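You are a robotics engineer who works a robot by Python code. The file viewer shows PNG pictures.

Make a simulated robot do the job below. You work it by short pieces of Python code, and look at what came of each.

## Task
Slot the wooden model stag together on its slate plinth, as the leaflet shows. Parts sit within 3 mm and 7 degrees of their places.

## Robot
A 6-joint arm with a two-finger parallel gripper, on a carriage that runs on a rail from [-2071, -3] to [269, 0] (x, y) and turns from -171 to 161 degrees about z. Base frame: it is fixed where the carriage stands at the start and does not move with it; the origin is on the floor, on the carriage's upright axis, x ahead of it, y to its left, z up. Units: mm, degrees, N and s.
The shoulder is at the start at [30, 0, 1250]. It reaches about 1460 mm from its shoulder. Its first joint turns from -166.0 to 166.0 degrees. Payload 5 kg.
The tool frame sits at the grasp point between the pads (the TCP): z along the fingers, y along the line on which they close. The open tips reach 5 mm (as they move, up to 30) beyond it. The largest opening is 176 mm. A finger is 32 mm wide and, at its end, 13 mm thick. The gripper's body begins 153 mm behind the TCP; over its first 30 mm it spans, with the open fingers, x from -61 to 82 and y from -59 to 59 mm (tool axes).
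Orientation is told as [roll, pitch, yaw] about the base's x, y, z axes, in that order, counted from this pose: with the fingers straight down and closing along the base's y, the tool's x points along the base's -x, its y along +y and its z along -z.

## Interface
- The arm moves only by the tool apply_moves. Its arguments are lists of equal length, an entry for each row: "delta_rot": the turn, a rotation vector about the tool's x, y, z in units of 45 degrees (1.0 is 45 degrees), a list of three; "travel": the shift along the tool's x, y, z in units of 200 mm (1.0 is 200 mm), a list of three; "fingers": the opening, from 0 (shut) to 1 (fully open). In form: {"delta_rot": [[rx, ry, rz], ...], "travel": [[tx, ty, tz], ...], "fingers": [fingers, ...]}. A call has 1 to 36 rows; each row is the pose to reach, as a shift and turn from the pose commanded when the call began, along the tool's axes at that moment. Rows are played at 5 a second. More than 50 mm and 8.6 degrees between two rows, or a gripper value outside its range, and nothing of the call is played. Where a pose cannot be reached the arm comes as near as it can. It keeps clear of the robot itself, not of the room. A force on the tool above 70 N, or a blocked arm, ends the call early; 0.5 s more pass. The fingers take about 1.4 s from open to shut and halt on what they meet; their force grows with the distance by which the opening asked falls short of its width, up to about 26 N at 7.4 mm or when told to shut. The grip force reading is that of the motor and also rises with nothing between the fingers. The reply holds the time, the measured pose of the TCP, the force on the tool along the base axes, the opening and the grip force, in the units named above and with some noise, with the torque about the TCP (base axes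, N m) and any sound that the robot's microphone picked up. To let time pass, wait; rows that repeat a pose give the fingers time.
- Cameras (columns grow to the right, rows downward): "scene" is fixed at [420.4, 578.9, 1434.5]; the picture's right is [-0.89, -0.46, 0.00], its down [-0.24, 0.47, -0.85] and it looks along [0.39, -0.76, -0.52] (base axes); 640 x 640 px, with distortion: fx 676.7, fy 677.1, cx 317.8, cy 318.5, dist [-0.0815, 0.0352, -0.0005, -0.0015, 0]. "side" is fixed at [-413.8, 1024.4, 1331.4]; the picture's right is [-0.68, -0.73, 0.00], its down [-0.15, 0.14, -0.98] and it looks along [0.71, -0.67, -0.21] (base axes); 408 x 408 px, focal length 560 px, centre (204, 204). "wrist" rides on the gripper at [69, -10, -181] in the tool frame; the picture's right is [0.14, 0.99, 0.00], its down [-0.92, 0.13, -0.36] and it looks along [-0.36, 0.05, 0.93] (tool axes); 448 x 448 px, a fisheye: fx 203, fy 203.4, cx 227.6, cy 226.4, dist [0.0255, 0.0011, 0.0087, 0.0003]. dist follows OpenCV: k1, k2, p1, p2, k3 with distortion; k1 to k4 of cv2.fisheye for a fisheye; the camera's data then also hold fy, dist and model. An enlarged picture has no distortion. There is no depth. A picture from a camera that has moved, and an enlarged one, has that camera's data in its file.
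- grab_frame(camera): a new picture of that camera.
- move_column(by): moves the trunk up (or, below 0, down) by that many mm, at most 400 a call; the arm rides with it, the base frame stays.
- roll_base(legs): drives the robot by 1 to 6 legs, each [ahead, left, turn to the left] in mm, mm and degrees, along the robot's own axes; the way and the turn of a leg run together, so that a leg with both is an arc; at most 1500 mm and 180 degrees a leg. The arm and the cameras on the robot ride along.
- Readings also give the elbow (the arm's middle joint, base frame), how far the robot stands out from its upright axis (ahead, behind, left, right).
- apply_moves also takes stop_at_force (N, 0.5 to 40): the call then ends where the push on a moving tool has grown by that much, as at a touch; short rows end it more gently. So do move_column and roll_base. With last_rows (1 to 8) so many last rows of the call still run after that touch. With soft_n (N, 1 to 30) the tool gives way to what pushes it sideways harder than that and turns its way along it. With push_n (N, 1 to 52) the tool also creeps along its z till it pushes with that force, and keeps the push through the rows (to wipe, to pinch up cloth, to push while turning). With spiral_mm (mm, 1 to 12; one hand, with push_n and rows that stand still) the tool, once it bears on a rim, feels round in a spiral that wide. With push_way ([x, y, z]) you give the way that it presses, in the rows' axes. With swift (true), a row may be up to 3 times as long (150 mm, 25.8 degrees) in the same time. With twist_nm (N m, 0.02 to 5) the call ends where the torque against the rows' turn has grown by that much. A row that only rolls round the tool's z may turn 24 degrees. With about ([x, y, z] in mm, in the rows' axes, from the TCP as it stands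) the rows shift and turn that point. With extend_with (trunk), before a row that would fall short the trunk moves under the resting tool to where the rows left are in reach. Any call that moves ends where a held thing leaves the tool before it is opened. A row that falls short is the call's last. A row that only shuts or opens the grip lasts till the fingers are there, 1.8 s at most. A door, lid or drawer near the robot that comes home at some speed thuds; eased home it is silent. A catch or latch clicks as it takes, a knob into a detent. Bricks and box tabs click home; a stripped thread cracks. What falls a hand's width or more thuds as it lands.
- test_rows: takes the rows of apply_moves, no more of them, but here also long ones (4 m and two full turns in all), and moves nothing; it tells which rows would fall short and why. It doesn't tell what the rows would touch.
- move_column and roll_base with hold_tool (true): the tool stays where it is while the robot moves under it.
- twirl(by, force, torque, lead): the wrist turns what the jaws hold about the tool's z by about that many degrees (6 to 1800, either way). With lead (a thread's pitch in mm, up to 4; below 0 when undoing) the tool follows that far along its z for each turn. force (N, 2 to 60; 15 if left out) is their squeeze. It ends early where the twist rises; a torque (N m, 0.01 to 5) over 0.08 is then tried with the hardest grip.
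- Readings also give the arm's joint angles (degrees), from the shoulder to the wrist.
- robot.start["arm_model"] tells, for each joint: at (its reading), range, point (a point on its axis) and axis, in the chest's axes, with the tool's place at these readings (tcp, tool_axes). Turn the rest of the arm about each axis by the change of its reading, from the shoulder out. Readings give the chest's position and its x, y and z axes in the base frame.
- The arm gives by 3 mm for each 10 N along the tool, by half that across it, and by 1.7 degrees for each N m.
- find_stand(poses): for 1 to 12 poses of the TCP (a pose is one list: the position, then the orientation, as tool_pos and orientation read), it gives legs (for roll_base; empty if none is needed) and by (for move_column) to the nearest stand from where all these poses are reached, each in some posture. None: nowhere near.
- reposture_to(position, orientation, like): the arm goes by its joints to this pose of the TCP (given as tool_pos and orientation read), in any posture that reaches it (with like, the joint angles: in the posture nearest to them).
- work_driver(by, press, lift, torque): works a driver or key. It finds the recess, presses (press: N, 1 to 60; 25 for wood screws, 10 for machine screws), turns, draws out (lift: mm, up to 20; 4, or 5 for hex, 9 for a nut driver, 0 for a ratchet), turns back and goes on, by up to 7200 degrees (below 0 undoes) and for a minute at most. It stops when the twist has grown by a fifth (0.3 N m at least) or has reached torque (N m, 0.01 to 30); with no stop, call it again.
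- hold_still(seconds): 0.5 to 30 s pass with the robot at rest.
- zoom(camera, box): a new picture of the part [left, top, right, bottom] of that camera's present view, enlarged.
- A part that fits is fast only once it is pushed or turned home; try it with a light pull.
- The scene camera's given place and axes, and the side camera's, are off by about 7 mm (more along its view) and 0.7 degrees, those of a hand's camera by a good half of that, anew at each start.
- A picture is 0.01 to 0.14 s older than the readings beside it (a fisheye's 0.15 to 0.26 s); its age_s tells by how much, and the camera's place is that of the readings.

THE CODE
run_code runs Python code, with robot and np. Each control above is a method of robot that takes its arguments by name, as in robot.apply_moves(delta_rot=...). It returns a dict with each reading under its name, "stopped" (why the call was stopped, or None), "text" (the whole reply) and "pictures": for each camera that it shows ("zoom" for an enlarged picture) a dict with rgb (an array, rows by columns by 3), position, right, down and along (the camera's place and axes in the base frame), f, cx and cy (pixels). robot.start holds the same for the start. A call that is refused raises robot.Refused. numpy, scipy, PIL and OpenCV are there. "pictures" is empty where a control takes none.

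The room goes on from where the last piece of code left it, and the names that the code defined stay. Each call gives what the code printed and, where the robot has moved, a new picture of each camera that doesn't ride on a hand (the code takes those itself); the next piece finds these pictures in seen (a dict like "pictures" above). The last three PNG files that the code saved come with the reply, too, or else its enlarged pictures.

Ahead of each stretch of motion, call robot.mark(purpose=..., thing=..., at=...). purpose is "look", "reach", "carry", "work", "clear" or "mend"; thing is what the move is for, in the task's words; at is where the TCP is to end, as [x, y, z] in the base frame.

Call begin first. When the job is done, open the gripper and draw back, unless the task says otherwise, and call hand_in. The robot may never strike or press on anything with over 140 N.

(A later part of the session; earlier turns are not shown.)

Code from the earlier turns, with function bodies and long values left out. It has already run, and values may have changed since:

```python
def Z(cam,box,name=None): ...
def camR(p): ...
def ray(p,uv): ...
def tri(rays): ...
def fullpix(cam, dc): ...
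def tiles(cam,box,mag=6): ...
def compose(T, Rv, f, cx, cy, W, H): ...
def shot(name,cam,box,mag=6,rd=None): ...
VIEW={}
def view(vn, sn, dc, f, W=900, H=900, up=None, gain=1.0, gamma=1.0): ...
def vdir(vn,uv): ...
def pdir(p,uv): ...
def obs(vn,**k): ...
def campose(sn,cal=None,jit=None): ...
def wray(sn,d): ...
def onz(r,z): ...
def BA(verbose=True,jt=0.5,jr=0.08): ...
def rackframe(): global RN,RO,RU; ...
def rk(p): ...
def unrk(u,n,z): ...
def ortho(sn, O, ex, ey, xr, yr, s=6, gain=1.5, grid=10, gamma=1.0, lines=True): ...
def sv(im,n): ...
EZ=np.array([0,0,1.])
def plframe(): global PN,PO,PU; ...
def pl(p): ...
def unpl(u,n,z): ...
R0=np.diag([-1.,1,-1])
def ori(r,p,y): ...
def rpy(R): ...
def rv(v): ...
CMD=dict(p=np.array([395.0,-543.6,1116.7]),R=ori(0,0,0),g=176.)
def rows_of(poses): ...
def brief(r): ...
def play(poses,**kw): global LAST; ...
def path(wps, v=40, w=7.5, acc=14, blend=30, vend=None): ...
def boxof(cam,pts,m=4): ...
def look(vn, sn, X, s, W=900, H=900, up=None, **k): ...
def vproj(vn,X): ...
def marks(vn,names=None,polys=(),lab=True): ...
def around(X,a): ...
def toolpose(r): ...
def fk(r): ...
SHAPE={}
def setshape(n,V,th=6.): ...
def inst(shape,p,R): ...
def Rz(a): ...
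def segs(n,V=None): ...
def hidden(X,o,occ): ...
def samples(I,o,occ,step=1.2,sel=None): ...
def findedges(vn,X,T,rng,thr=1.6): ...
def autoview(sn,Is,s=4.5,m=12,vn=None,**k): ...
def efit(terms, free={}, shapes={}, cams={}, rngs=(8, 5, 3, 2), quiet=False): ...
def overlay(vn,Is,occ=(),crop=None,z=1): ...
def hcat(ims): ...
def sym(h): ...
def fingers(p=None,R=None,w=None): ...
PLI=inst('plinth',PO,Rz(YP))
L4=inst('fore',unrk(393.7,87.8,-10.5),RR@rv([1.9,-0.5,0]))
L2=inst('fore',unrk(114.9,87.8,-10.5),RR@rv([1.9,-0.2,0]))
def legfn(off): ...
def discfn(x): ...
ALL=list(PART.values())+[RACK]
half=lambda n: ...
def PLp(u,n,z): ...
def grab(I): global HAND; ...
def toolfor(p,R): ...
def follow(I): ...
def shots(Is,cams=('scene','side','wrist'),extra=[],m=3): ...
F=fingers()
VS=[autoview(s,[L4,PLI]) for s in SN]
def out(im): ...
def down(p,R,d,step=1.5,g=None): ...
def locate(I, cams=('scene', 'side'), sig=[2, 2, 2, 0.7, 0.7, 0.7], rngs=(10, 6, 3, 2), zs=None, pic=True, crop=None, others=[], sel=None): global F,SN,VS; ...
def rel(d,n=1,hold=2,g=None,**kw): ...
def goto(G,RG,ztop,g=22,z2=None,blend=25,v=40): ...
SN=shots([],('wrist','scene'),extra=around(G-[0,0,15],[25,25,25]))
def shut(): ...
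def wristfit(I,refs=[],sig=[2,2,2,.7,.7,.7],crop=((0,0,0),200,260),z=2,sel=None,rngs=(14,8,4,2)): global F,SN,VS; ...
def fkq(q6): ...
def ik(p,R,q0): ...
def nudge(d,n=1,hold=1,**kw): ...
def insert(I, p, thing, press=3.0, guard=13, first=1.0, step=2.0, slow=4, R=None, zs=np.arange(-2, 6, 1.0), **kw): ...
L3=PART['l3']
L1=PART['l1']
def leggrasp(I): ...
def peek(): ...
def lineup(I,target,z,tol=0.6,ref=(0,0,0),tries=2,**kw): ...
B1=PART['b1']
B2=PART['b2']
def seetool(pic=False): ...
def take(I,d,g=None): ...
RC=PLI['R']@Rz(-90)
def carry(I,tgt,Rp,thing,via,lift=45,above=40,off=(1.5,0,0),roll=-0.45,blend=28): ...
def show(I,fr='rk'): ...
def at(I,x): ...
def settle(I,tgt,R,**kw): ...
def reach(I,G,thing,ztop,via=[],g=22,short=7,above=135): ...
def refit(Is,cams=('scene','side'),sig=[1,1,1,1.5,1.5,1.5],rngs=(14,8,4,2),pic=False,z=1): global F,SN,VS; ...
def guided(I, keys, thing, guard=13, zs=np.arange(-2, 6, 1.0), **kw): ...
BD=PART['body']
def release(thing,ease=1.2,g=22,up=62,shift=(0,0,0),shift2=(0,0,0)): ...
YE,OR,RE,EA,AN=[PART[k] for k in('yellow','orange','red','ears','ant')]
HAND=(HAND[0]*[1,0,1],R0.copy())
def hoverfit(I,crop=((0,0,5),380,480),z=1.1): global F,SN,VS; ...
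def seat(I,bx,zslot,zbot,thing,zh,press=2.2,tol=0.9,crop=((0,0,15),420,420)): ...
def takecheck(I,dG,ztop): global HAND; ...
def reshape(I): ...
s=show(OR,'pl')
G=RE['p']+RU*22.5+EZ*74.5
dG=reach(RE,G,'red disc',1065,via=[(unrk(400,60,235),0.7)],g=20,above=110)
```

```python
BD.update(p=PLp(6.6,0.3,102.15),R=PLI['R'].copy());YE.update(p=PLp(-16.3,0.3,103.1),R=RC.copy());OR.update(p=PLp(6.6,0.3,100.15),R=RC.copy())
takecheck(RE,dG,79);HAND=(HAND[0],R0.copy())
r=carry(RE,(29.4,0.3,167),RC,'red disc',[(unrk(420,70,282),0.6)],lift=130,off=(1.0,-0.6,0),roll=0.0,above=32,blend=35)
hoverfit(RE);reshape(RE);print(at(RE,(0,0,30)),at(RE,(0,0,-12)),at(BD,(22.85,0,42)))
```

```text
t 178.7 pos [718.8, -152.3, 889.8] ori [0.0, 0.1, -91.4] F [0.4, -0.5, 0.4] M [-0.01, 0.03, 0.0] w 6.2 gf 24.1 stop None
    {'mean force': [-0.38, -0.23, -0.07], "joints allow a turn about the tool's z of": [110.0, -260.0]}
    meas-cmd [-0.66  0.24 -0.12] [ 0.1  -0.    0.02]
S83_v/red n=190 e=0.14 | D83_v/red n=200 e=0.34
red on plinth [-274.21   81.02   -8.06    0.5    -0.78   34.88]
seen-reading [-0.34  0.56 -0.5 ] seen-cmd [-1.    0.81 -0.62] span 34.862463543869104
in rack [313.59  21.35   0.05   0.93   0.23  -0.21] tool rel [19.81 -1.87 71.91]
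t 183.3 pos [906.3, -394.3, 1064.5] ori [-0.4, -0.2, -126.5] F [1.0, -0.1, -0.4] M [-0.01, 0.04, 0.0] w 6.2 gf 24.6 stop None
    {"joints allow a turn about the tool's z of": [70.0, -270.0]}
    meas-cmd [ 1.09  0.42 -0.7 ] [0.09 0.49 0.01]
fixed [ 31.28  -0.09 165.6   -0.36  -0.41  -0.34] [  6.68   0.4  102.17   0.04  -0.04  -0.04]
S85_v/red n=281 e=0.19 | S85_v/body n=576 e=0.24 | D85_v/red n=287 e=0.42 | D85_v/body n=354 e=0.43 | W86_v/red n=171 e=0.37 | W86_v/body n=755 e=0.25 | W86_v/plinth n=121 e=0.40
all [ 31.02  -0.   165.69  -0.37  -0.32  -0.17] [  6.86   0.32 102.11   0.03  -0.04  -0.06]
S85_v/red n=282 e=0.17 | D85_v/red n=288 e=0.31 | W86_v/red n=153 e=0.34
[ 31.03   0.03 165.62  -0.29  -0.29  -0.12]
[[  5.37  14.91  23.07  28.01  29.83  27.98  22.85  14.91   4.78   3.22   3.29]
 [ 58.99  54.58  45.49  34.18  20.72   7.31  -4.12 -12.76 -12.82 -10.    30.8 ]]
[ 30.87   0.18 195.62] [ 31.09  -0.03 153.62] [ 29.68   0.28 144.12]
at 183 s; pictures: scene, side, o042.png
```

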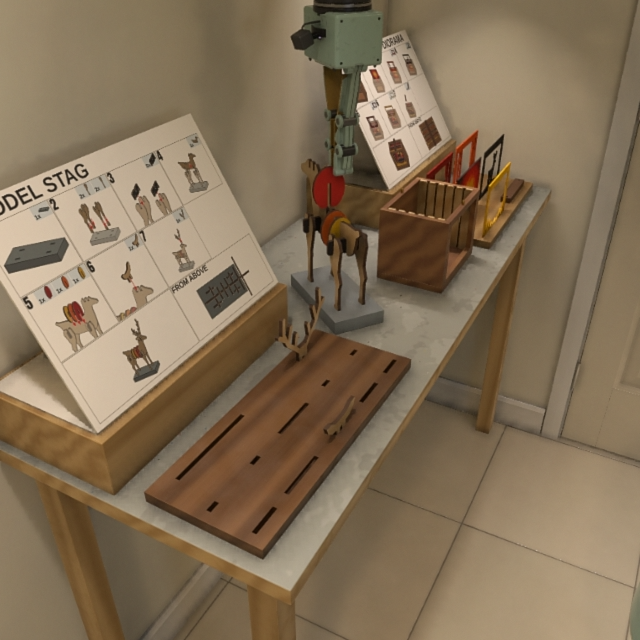

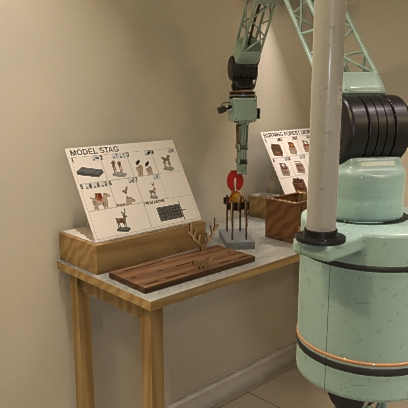

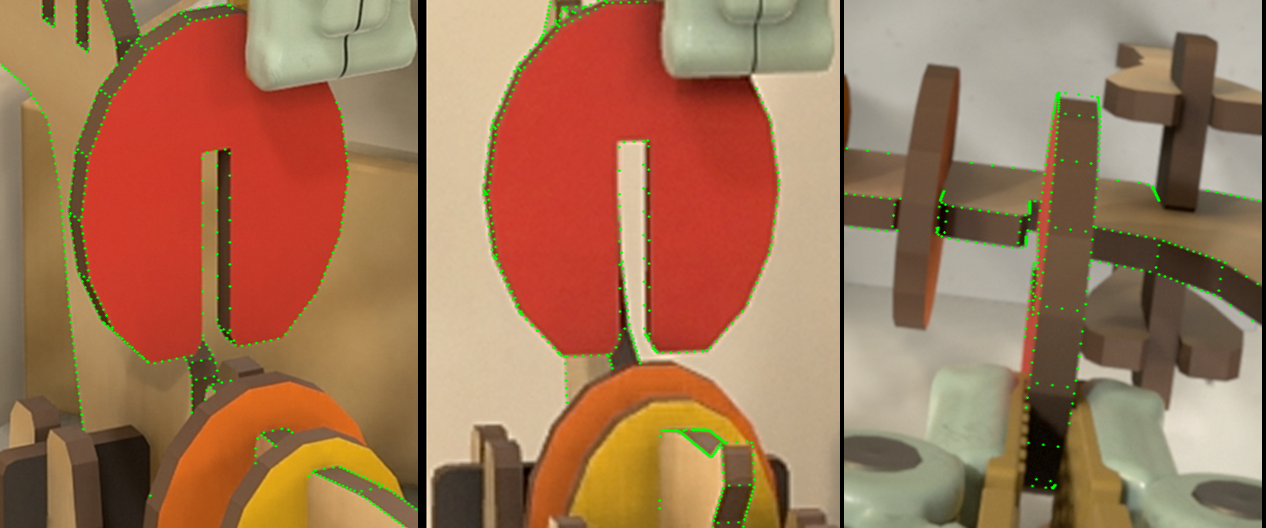

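```python
r=seat(RE,22.85,30.8,27.0,'red disc',160,press=2.0)
```

```text
t 184.4 pos [905.8, -393.2, 1059.2] ori [-0.3, -0.1, -126.4] F [0.0, 0.2, 0.4] M [0.0, 0.01, -0.04] w 6.2 gf 24.2 stop None
    {"joints allow a turn about the tool's z of": [70.0, -270.0]}
    meas-cmd [ 1.52  0.52 -0.38] [0.11 0.35 0.11]
S87_v/red n=283 e=0.18 | D87_v/red n=268 e=0.33
red on plinth [ 29.07   0.89 160.73  -0.3   -0.31  -0.27]
seat z 98.32163178128782
t 191.1 pos [904.4, -395.1, 996.2] ori [-0.2, 0.1, -126.5] F [0.4, 0.0, 5.6] M [0.1, -0.07, -0.01] w 6.2 gf 24.4 stop None
    {'mean force': [-0.05, 0.05, 4.66], "joints allow a turn about the tool's z of": [70.0, -270.0]}
    meas-cmd [-0.07 -0.5   1.03] [0.21 0.15 0.01]
S88_v/red n=181 e=0.24 | D88_v/red n=153 e=0.48
red on plinth [30.41  0.25 98.31  0.05 -0.28 -0.27]
at 191 s; pictures: scene, side, o043.png
```

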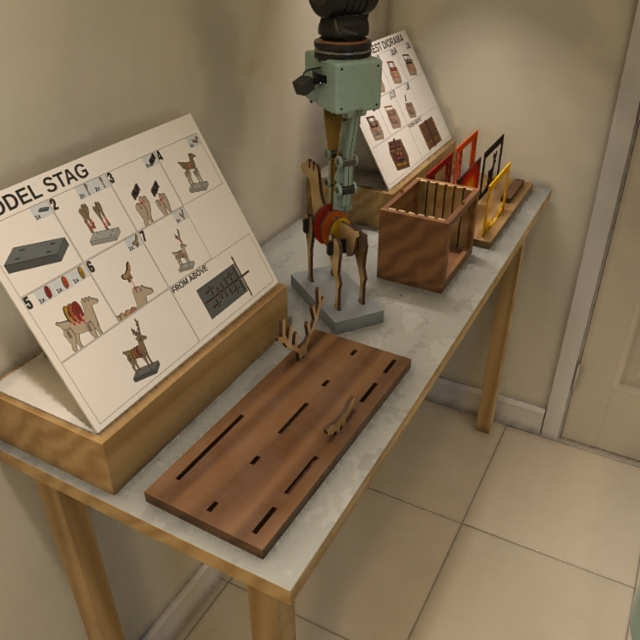

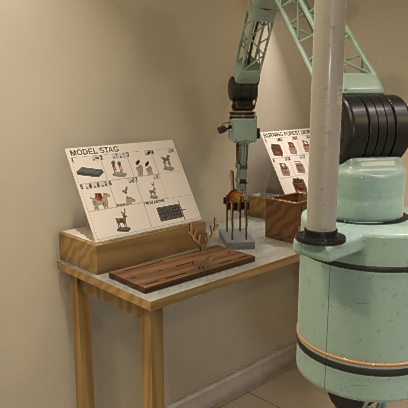

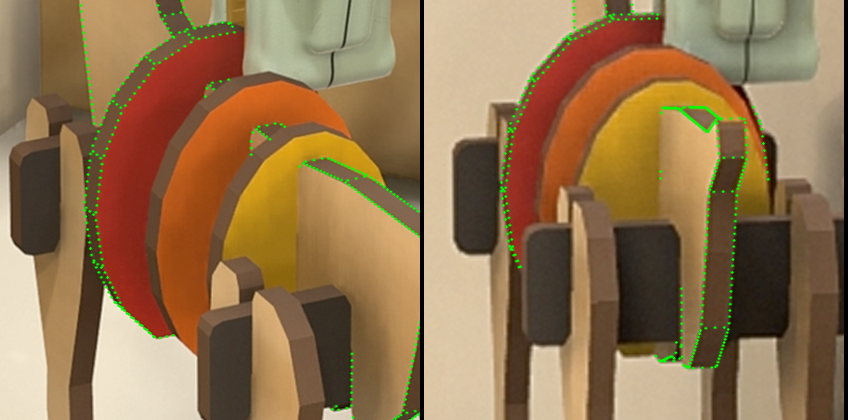

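```python
CMD['p']=CMD['p']+[0.7,0,-0.4]
release('red disc',ease=1.3,shift=(-0.5,0,0),g=12.5,shift2=(0.9,-0.3,0))
G=EA['p']+RU*23+EZ*39.5
dG=reach(EA,G,'ears',1075,via=[(unrk(380,60,235),0.6)],g=20,above=110)
peek()
```

```text
t 192.0 pos [903.6, -394.8, 996.2] ori [0.1, 0.1, -126.5] F [-0.3, -0.2, 0.0] M [0.01, 0.01, 0.02] w 12.1 gf 0.0 stop None
    {"joints allow a turn about the tool's z of": [70.0, -270.0]}
    meas-cmd [-1.71  0.28  0.13] [ 0.03 -0.09  0.01]
t 196.6 pos [722.4, -63.5, 862.9] ori [0.0, 0.0, -91.5] F [-0.2, 0.5, 0.0] M [-0.02, 0.04, 0.03] w 19.3 gf 0.0 stop None
    {"joints allow a turn about the tool's z of": [110.0, -280.0]}
    meas-cmd [-0.51 -0.25 -0.7 ] [-0.    0.   -0.08]
seen-reading [ 0.91 -1.21  1.68] seen-cmd [ 0.4  -1.46  0.98] span 35.662988770665464
tool-goal in rack axes [1.45 0.43 7.98]
at 197 s; pictures: scene, side, o044.png
```

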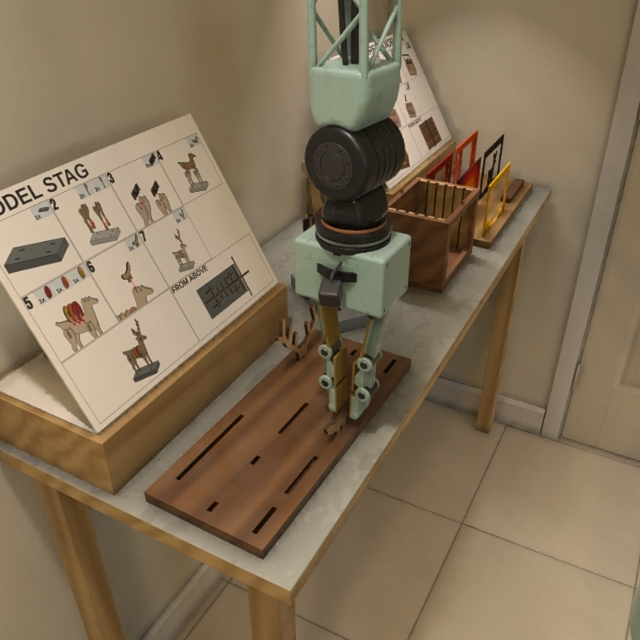

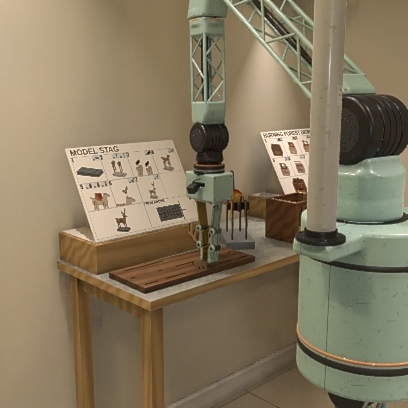

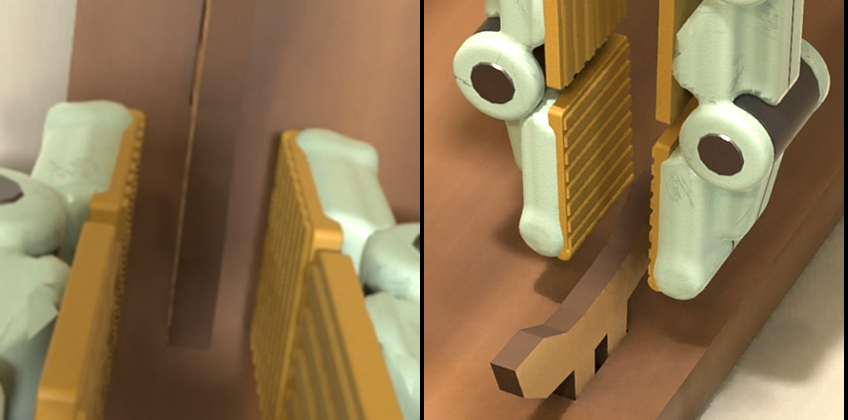

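```python
RE.update(p=PLp(29.55,0.3,98.3),R=RC.copy())
take(EA,dG);HAND=(HAND[0]*[1,0,1],R0.copy())
r=carry(EA,(84.5,0.3,231),RC,'ears',[(unrk(390,80,295),0.5)],lift=110,off=(0.3,-0.4,0),roll=0.1,above=30,blend=35)
h=SHAPE['ears'][:12].copy();h[h[:,1]<-5,1]+=3.5;setshape('ears',sym(h))
hoverfit(EA,crop=((0,0,0),440,400));print(at(EA,(0,0,7)),at(BD,(77.8,0,109)))
```

```text
t 198.3 pos [722.0, -62.4, 857.2] ori [0.1, 0.0, -91.5] F [2.2, -0.2, -0.1] M [-0.02, 0.0, -0.02] w 6.4 gf 24.7 stop None
    {'mean force': [0.78, -0.14, 0.05], "joints allow a turn about the tool's z of": [100.0, -270.0]}
    meas-cmd [-0.51 -0.6   1.58] [-0.   -0.1  -0.08]
t 203.9 pos [947.8, -428.1, 1095.8] ori [-0.2, 0.0, -126.2] F [-0.1, -0.3, -0.6] M [-0.03, -0.02, 0.0] w 6.4 gf 24.6 stop None
    {"joints allow a turn about the tool's z of": [70.0, -270.0]}
    meas-cmd [-0.67 -0.43  0.61] [0.05 0.27 0.31]
fixed [ 84.16   1.53 230.71   0.21  -0.24   0.13] [  6.75   0.34 102.15   0.02  -0.04   0.02]
S91_v/ears n=224 e=0.26 | S91_v/body n=602 e=0.24 | D91_v/ears n=235 e=0.42 | D91_v/body n=532 e=0.38 | W92_v/ears n=169 e=0.43 | W92_v/body n=666 e=0.29 | W92_v/plinth n=106 e=0.26
all [ 84.13   1.52 230.64   0.3    0.36   0.33] [  6.63   0.34 102.2   -0.03  -0.03  -0.  ]
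[ 84.17   1.48 237.64] [ 84.38   0.39 211.24]
at 204 s; pictures: scene, side, o045.png
```

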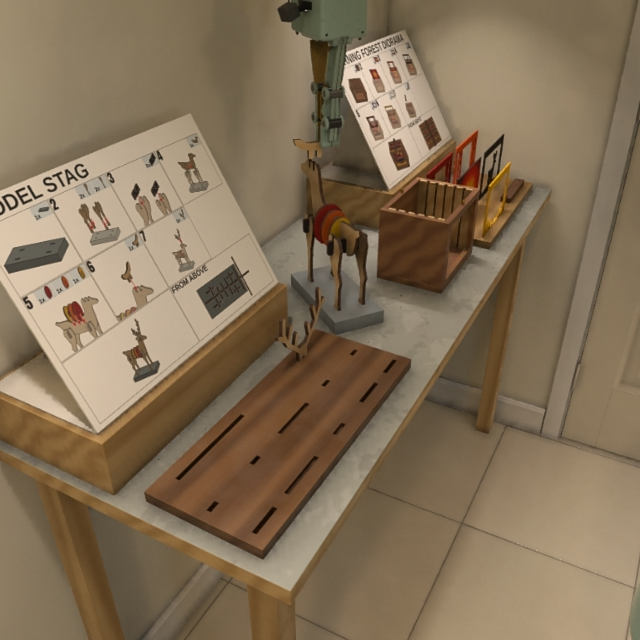

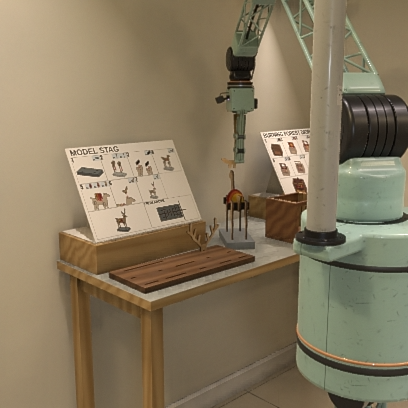

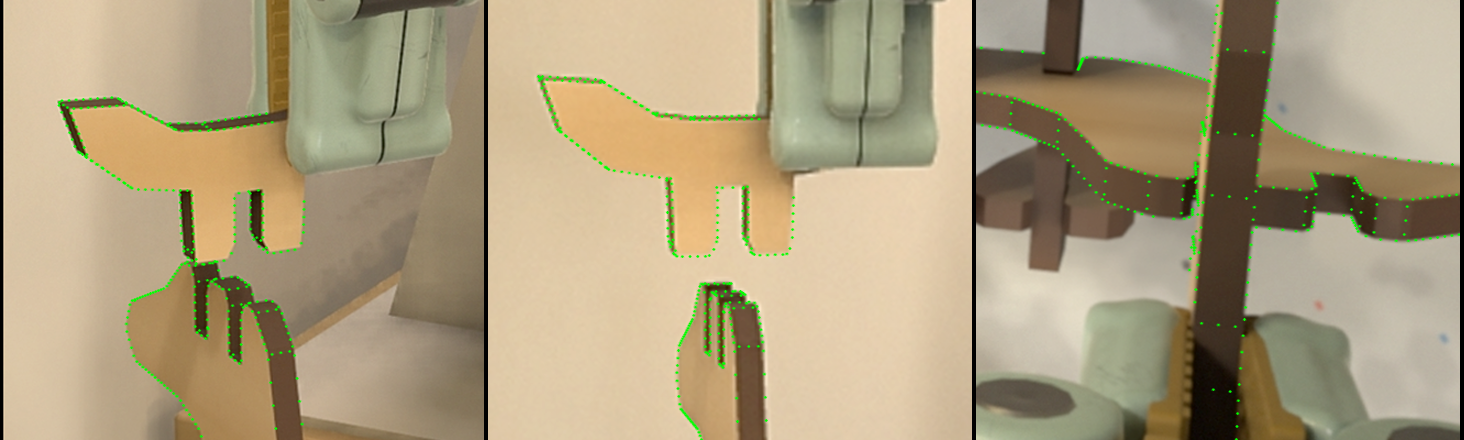

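```python
print(SHAPE['ears'][:12].T)
r=seat(EA,77.8,SHAPE['ears'][11,1],97.8,'ears',223,press=0.5,crop=((0,0,0),440,400))
```

```text
[[ 7.99 15.86 26.79 39.83 35.8  25.82 12.85 12.5  11.55  4.72  3.21  3.21]
 [21.28 22.3  29.28 30.24 19.2  11.25  9.13 -4.52 -7.04 -7.04 -4.23  7.11]]
t 205.3 pos [948.8, -429.1, 1089.6] ori [-0.2, 0.0, -126.2] F [-0.6, 0.6, -0.1] M [-0.03, -0.03, -0.03] w 6.4 gf 25.2 stop None
    {"joints allow a turn about the tool's z of": [70.0, -270.0]}
    meas-cmd [ 0.8  -0.37  2.05] [0.05 0.27 0.31]
S93_v/ears n=222 e=0.28 | D93_v/ears n=235 e=0.39
ears on plinth [ 84.72   0.56 223.76   0.15  -0.24   0.31]
seat z 192.92440339323466
t 209.3 pos [947.3, -428.5, 1058.2] ori [-0.2, 0.1, -126.2] F [0.2, -0.1, 2.4] M [0.08, -0.03, 0.01] w 6.4 gf 25.1 stop None
    {'mean force': [0.5, -0.66, 2.51], "joints allow a turn about the tool's z of": [70.0, -270.0]}
    meas-cmd [-0.36  0.17  1.98] [0.13 0.21 0.31]
S94_v/ears n=192 e=0.25 | D94_v/ears n=199 e=0.42
ears on plinth [ 83.4    0.47 192.4    0.34   0.18   0.46]
at 209 s; pictures: scene, side, o046.png
```

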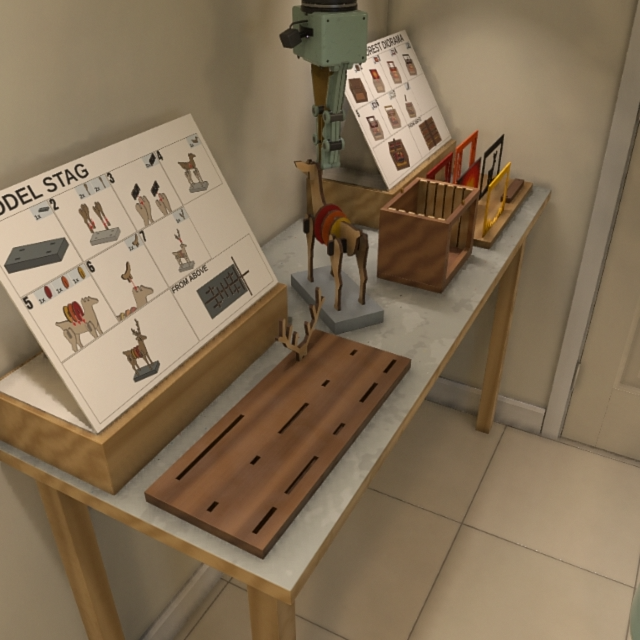

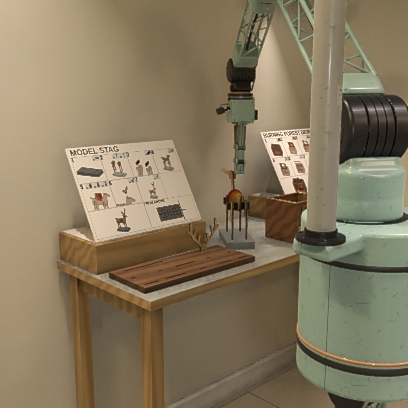

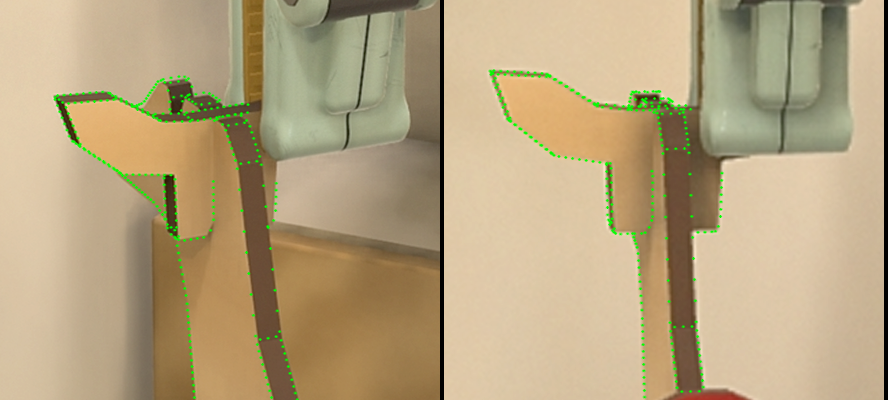

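```python
CMD['p']=CMD['p']+[-0.1,-0.3,1.1]
release('ears',ease=0.6,shift=(0.7,0,0),g=20)
G=AN['p']+RU*22+EZ*61
dG=reach(AN,G,'antlers',1128,via=[],g=20,above=165)
peek()
```

```text
t 210.2 pos [948.1, -429.7, 1057.5] ori [-0.1, 0.3, -126.2] F [0.1, -0.9, -0.4] M [0.04, 0.0, 0.0] w 19.9 gf 0.0 stop None
    {'mean force': [-0.22, 0.21, -0.14], "joints allow a turn about the tool's z of": [70.0, -270.0]}
    meas-cmd [-0.02 -0.32 -0.42] [0.23 0.01 0.31]
t 214.4 pos [850.6, -186.0, 883.7] ori [-0.1, -0.1, -91.6] F [-0.1, 0.2, -0.2] M [-0.01, 0.02, 0.01] w 19.9 gf 0.1 stop None
    {"joints allow a turn about the tool's z of": [90.0, -250.0]}
    meas-cmd [-0.79 -1.12 -1.92] [-0.1   0.1  -0.18]
seen-reading [-0.23  1.56  2.44] seen-cmd [-1.02  0.44  0.53] span 35.91315714152553
tool-goal in rack axes [-0.42 -1.03  7.53]
at 214 s; pictures: scene, side, o047.png
```

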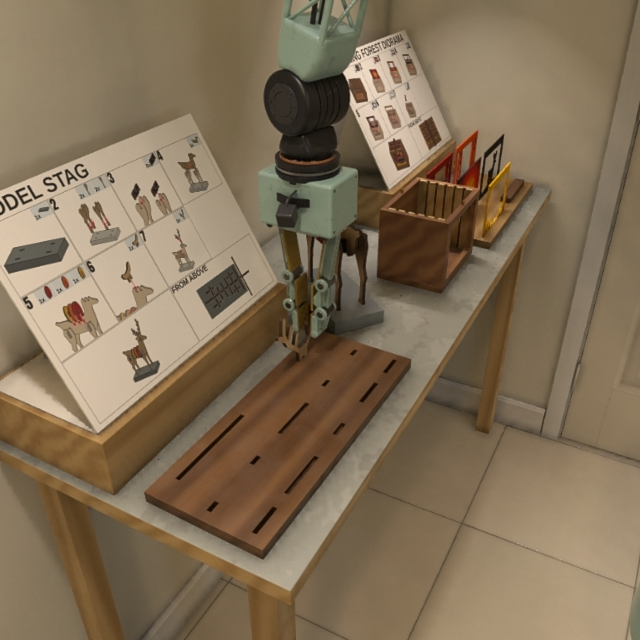

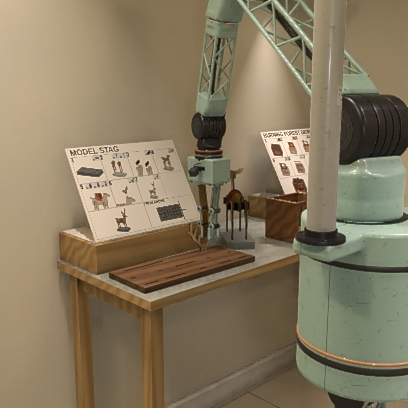

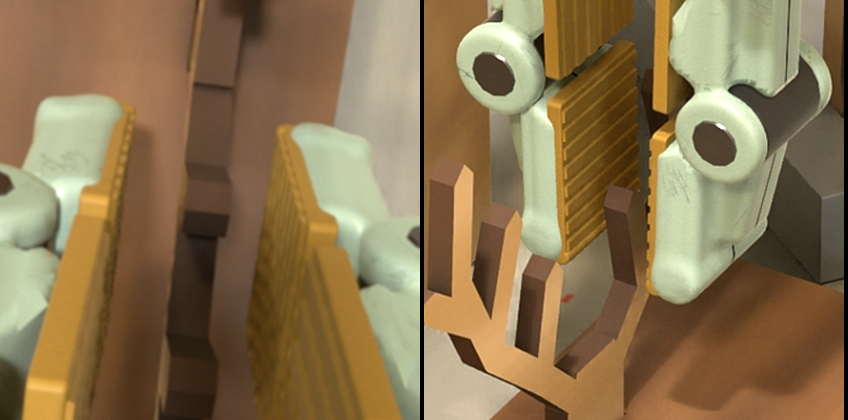

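```python
EA.update(p=PLp(84.5,0.35,192.5),R=RC.copy())
take(AN,dG);HAND=(HAND[0]*[1,0,1],R0.copy())
r=carry(AN,(101.3,0.3,233),RC,'antlers',[(unrk(480,195,336),0.6)],lift=215,off=(0.5,-0.9,0),roll=0.0,above=33,blend=40)
hoverfit(AN,crop=((0,0,35),700,640),z=0.8);print(at(AN,(0,0,3)),at(BD,(94.65,0,109)))
efit([(v,EA,ALL+F,None) for v in VS],[(EA,[1]*6)],rngs=(8,4,2));print(show(EA,'pl'))
```

```text
t 216.4 pos [852.5, -185.9, 877.0] ori [-0.2, -0.1, -91.6] F [-0.3, 0.7, -0.3] M [0.01, 0.02, 0.03] w 5.9 gf 24.6 stop None
    {'mean force': [-0.45, 0.18, 0.08], "joints allow a turn about the tool's z of": [90.0, -250.0]}
    meas-cmd [ 0.09 -0.58 -1.09] [-0.09  0.2  -0.18]
t 221.3 pos [962.0, -438.9, 1119.1] ori [0.1, 0.2, -126.5] F [-1.1, -0.1, 1.0] M [0.01, -0.01, -0.02] w 5.9 gf 24.7 stop None
    {"joints allow a turn about the tool's z of": [70.0, -270.0]}
    meas-cmd [ 0.64 -0.1  -0.1 ] [ 0.12 -0.15  0.01]
fixed [101.51   0.2  233.07   0.28   0.06  -0.24] [  6.44   0.36 102.12   0.04  -0.04   0.16]
S97_v/ant n=594 e=0.25 | S97_v/body n=539 e=0.25 | D97_v/ant n=733 e=0.34 | D97_v/body n=444 e=0.37 | W98_v/ant n=553 e=0.42 | W98_v/body n=617 e=0.31 | W98_v/plinth n=126 e=0.36
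all [101.54   0.21 233.06   0.29   0.09  -0.05] [  6.59   0.3  102.07   0.03  -0.04   0.15]
[101.54   0.2  236.06] [101.16   0.47 211.14]
S97_v/ears n=288 e=0.27 | D97_v/ears n=295 e=0.38 | W98_v/ears n=175 e=0.30
[ 83.82   0.41 192.65   0.01   0.75   0.4 ]
at 221 s; pictures: scene, side, o048.png
```

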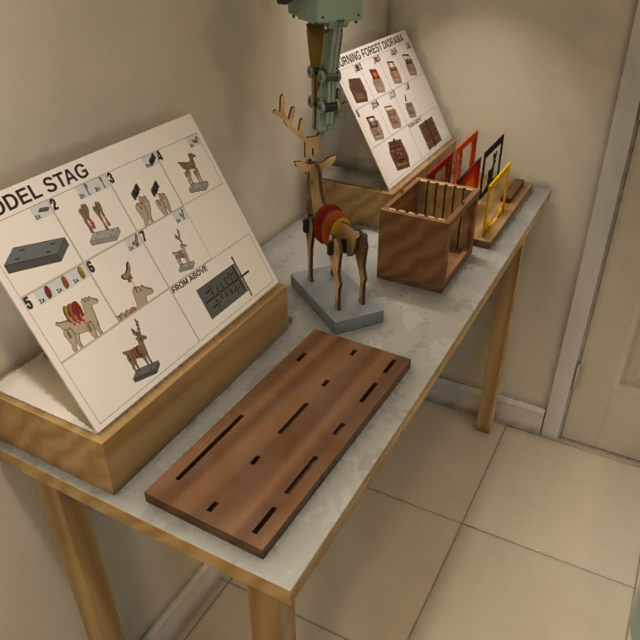

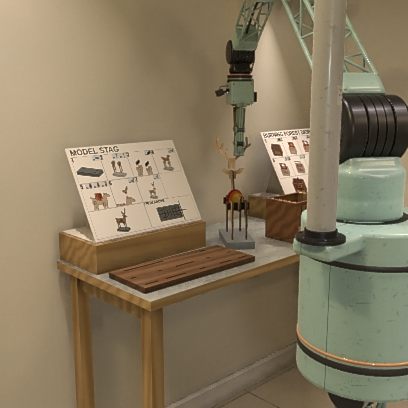

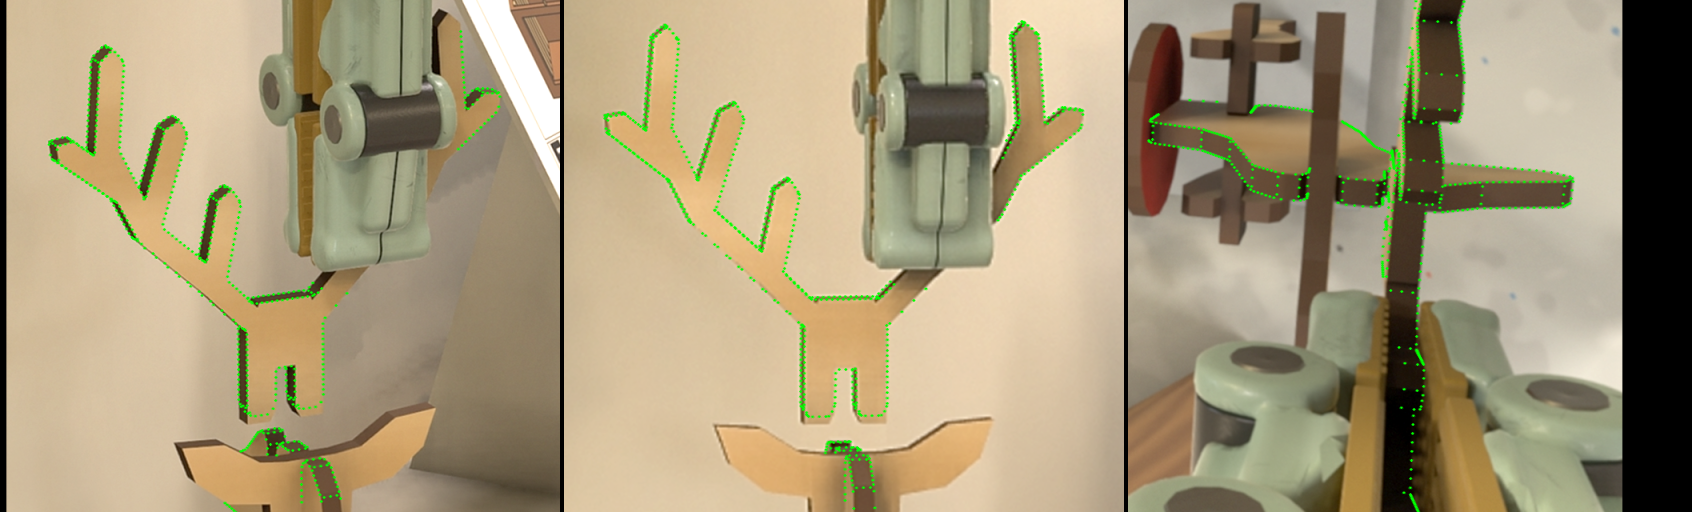

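```python
h=SHAPE['ant'][:27].copy();h[h[:,1]<-5,1]-=1.8;setshape('ant',sym(h));zs_=h[26,1];print(zs_)
r=insert(AN,PLp(101.2,0.45,199.7-zs_),'antlers',first=3.0,slow=2,step=2.2,press=0.5,guard=8,crop=((0,0,25),700,640),others=[BD,EA])
```

```text
2.922549573100085
t 226.1 pos [961.6, -439.6, 1083.1] ori [0.1, 0.2, -126.5] F [-0.4, -2.0, 0.9] M [0.03, -0.04, -0.02] w 5.9 gf 25.0 stop None
    {'mean force': [0.03, -0.68, 1.27], "joints allow a turn about the tool's z of": [70.0, -270.0]}
    meas-cmd [ 0.34 -1.19  0.69] [ 0.12 -0.15  0.01]
S99_v/ant n=529 e=0.19 | D99_v/ant n=646 e=0.32
ant on plinth [100.98   0.06 196.07   0.34   0.13  -0.16]
at 226 s; pictures: scene, side, o049.png
```

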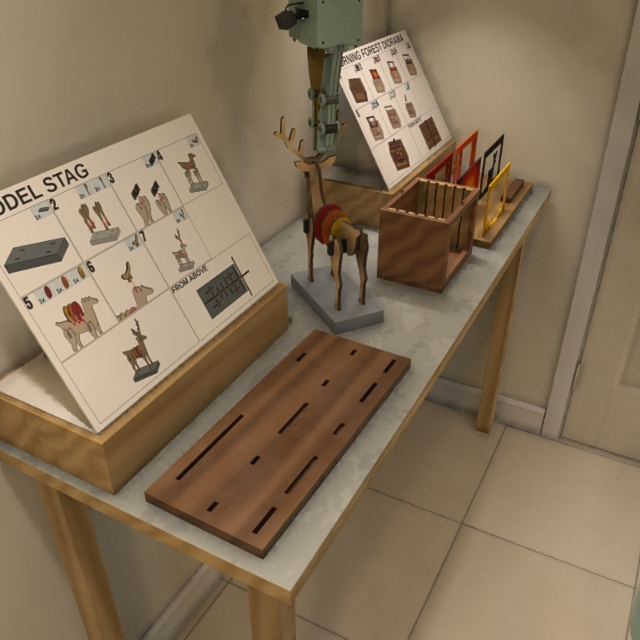

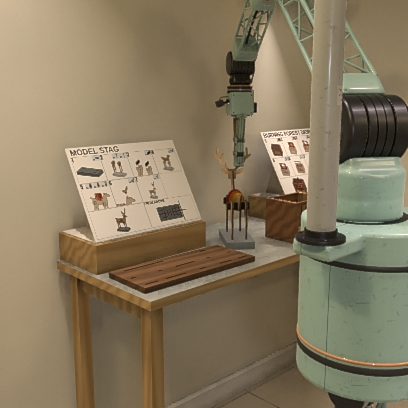

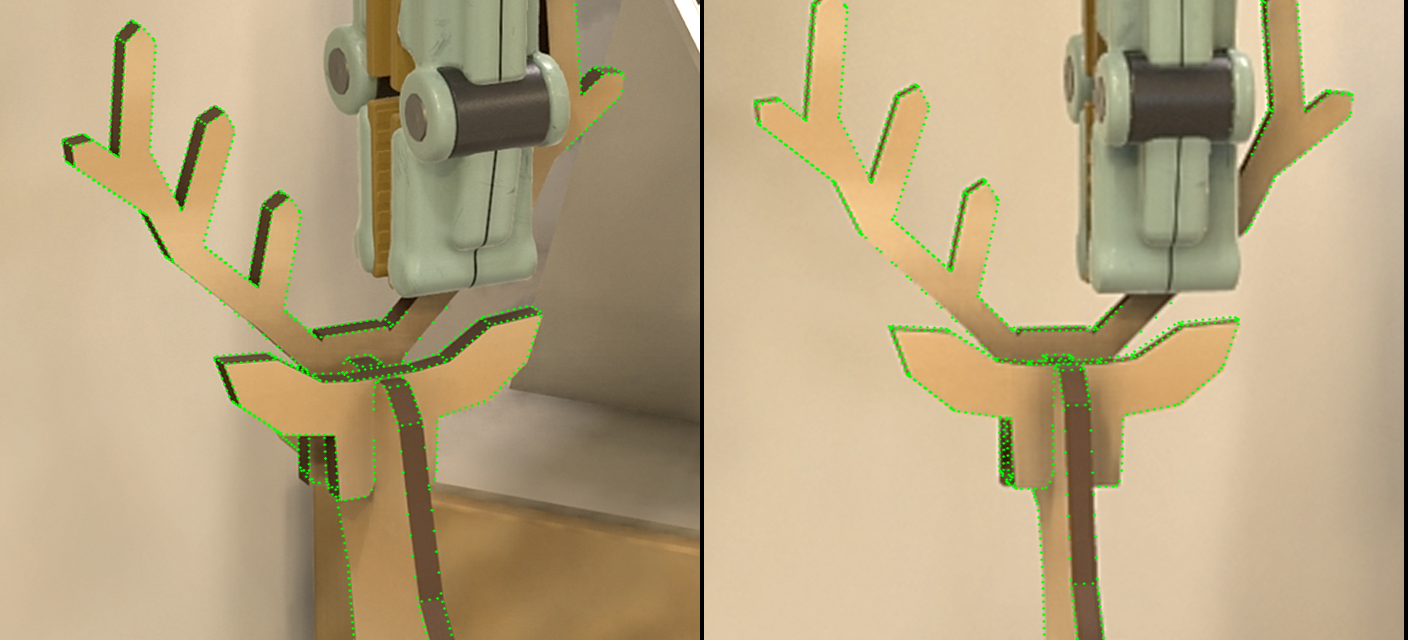

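```python
release('antlers',ease=0.4,shift=(0,0.3,0),g=24,up=110)
p=CMD['p'].copy();E=np.array([730,-400,1205.])
robot.mark(purpose='clear',thing='stag',at=E.tolist())
P=path([(p+EZ*115,None,None),(E,ori(0,0,-110),90)],v=30,acc=7,blend=25);print(robot.test_rows(**rows_of(P))['text'])
r=play(P+[P[-1]])
Is=[L4,L2,L3,L1,B1,B2,BD,YE,OR,RE,EA,AN]
refit(Is+[PLI],sig=[1.5,1,1,1,1,1],rngs=(8,5,3,2),pic=True,z=0.7)
look('fin',SN[0],PLp(20,0,140),3.2,900,1150,gain=1.5);out(VIEW['fin']['rgb'])
```

```text
t 227.0 pos [961.6, -439.6, 1083.0] ori [0.1, 0.2, -126.5] F [0.1, -0.4, 0.1] M [-0.02, 0.0, -0.01] w 23.9 gf 0.1 stop None
    {'mean force': [-0.16, 0.17, -0.21], "joints allow a turn about the tool's z of": [70.0, -270.0]}
    meas-cmd [ 0.16 -1.43  0.19] [ 0.12 -0.15  0.01]
every row is in reach
t 230.6 pos [729.1, -400.1, 1204.9] ori [0.1, -0.1, -110.1] F [-0.9, 0.1, 1.1] M [-0.03, -0.02, 0.0] w 88.3 gf 0.0 stop None
    {"joints allow a turn about the tool's z of": [100.0, -240.0]}
    meas-cmd [-0.9 -0.1 -0.1] [-0.13 -0.06 -0.1 ]
S100_v/fore n=21 e=0.10 | D100_v/fore n=194 e=0.29
   fore [ 55.57 -23.99 -15.78  -0.08   0.32   0.07]
S100_v/fore n=346 e=0.14 | D100_v/fore n=294 e=0.35
   fore [ 55.48  24.01 -15.69   0.05   0.12   0.29]
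S100_v/hind n=344 e=0.13 | D100_v/hind n=385 e=0.36
   hind [-56.09 -23.85 -16.04   0.03   0.05   0.07]
S100_v/hind n=394 e=0.13 | D100_v/hind n=391 e=0.38
   hind [-56.03  23.96 -16.04   0.04   0.05   0.18]
S100_v/bar n=80 e=0.14 | D100_v/bar n=96 e=0.41
   bar [ 55.71   0.13 106.6   -0.44   0.15   0.28]
S100_v/bar n=137 e=0.26 | D100_v/bar n=199 e=0.32
   bar [-42.54   0.26 106.44  -0.05   0.19  -0.24]
S100_v/body n=474 e=0.24 | D100_v/body n=404 e=0.37
   body [  6.63   0.36 102.07   0.05  -0.03   0.1 ]
S100_v/yellow n=132 e=0.12 | D100_v/yellow n=141 e=0.38
   yellow [-16.53   0.5  103.31  -0.16  -0.22   0.29]
S100_v/orange n=187 e=0.13 | D100_v/orange n=162 e=0.39
   orange [  6.46   0.37 100.55  -0.1   -0.3   -0.21]
S100_v/red n=216 e=0.21 | D100_v/red n=204 e=0.46
   red [30.25  0.11 98.38 -0.07 -0.28  0.02]
S100_v/ears n=289 e=0.19 | D100_v/ears n=299 e=0.35
   ears [ 83.92   0.41 192.7   -0.03   0.04   0.14]
S100_v/ant n=841 e=0.18 | D100_v/ant n=867 e=0.34
   ant [101.05   0.21 196.81  -0.08  -0.05  -0.3 ]
S100_v/plinth n=191 e=0.22 | D100_v/plinth n=196 e=0.25
   plinth [ 0.  0.  0. -0.  0. 90.]
at 231 s; pictures: scene, side, o050.png, o051.png
```

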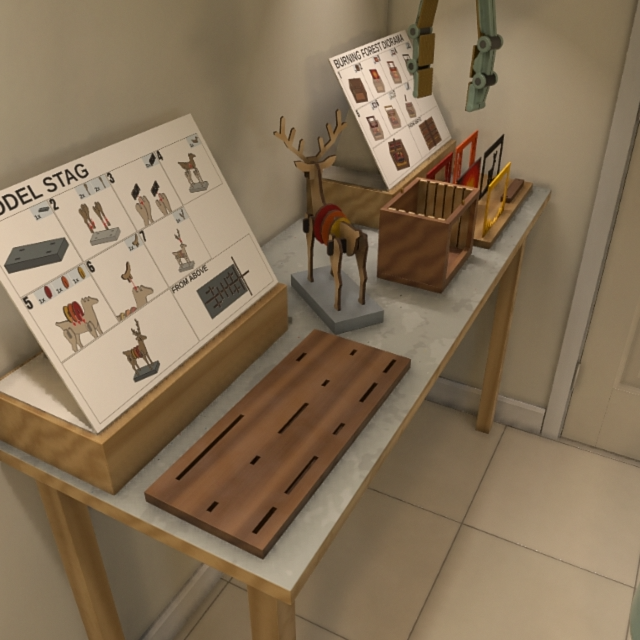

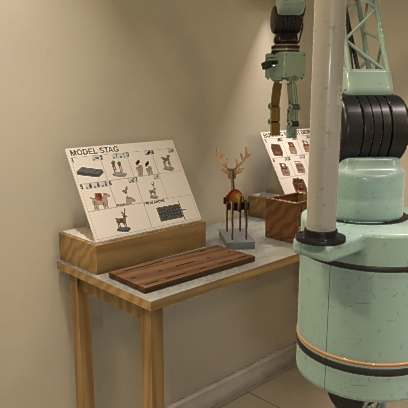

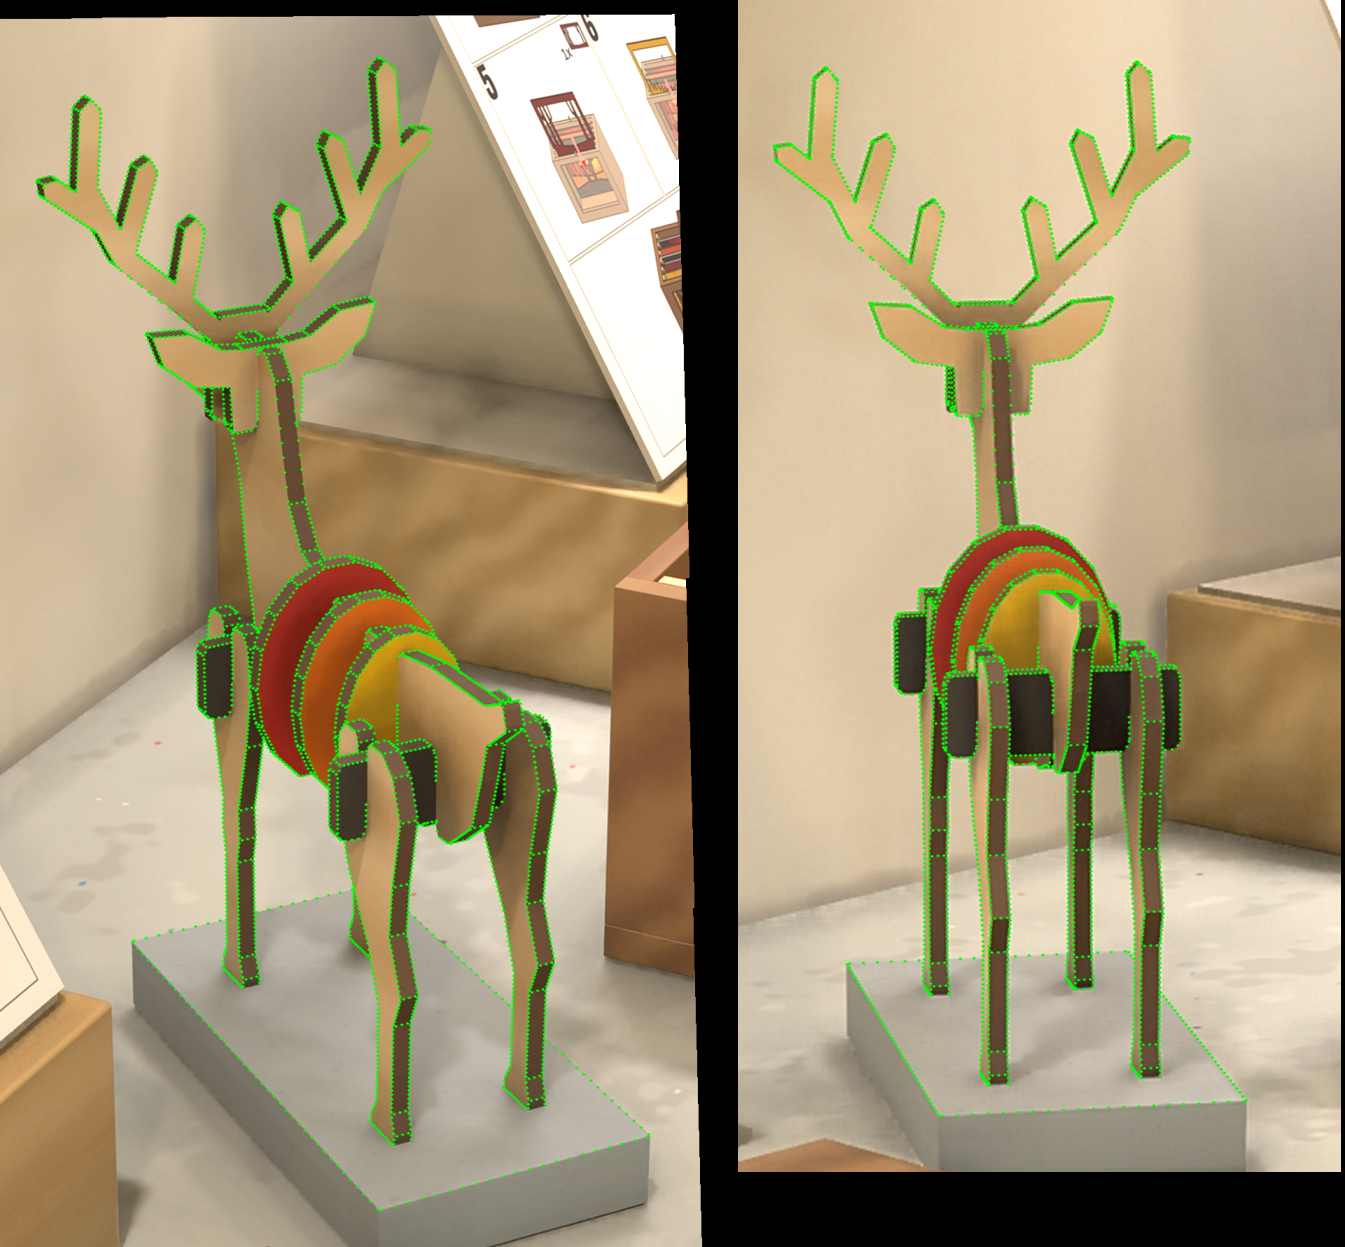

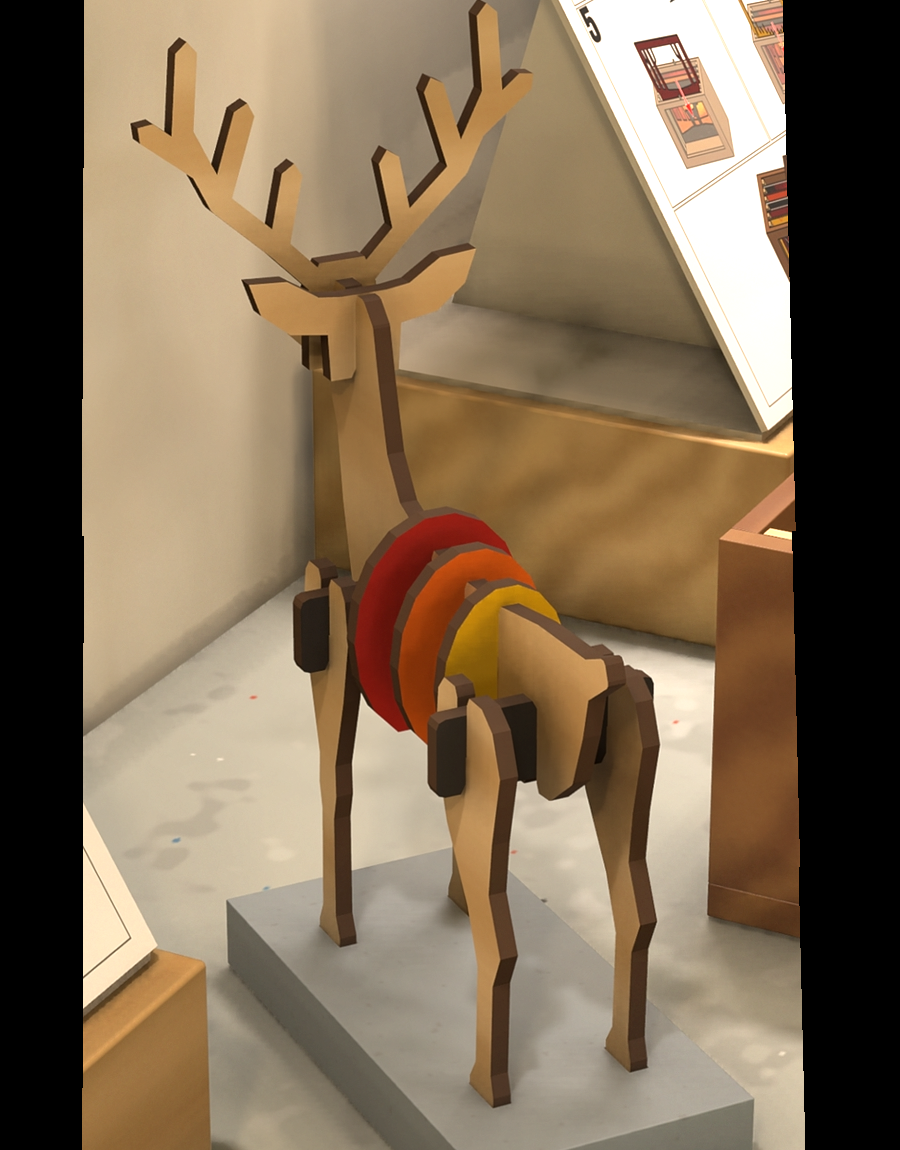

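Request:
hand_in()

```text
Handed in.
```

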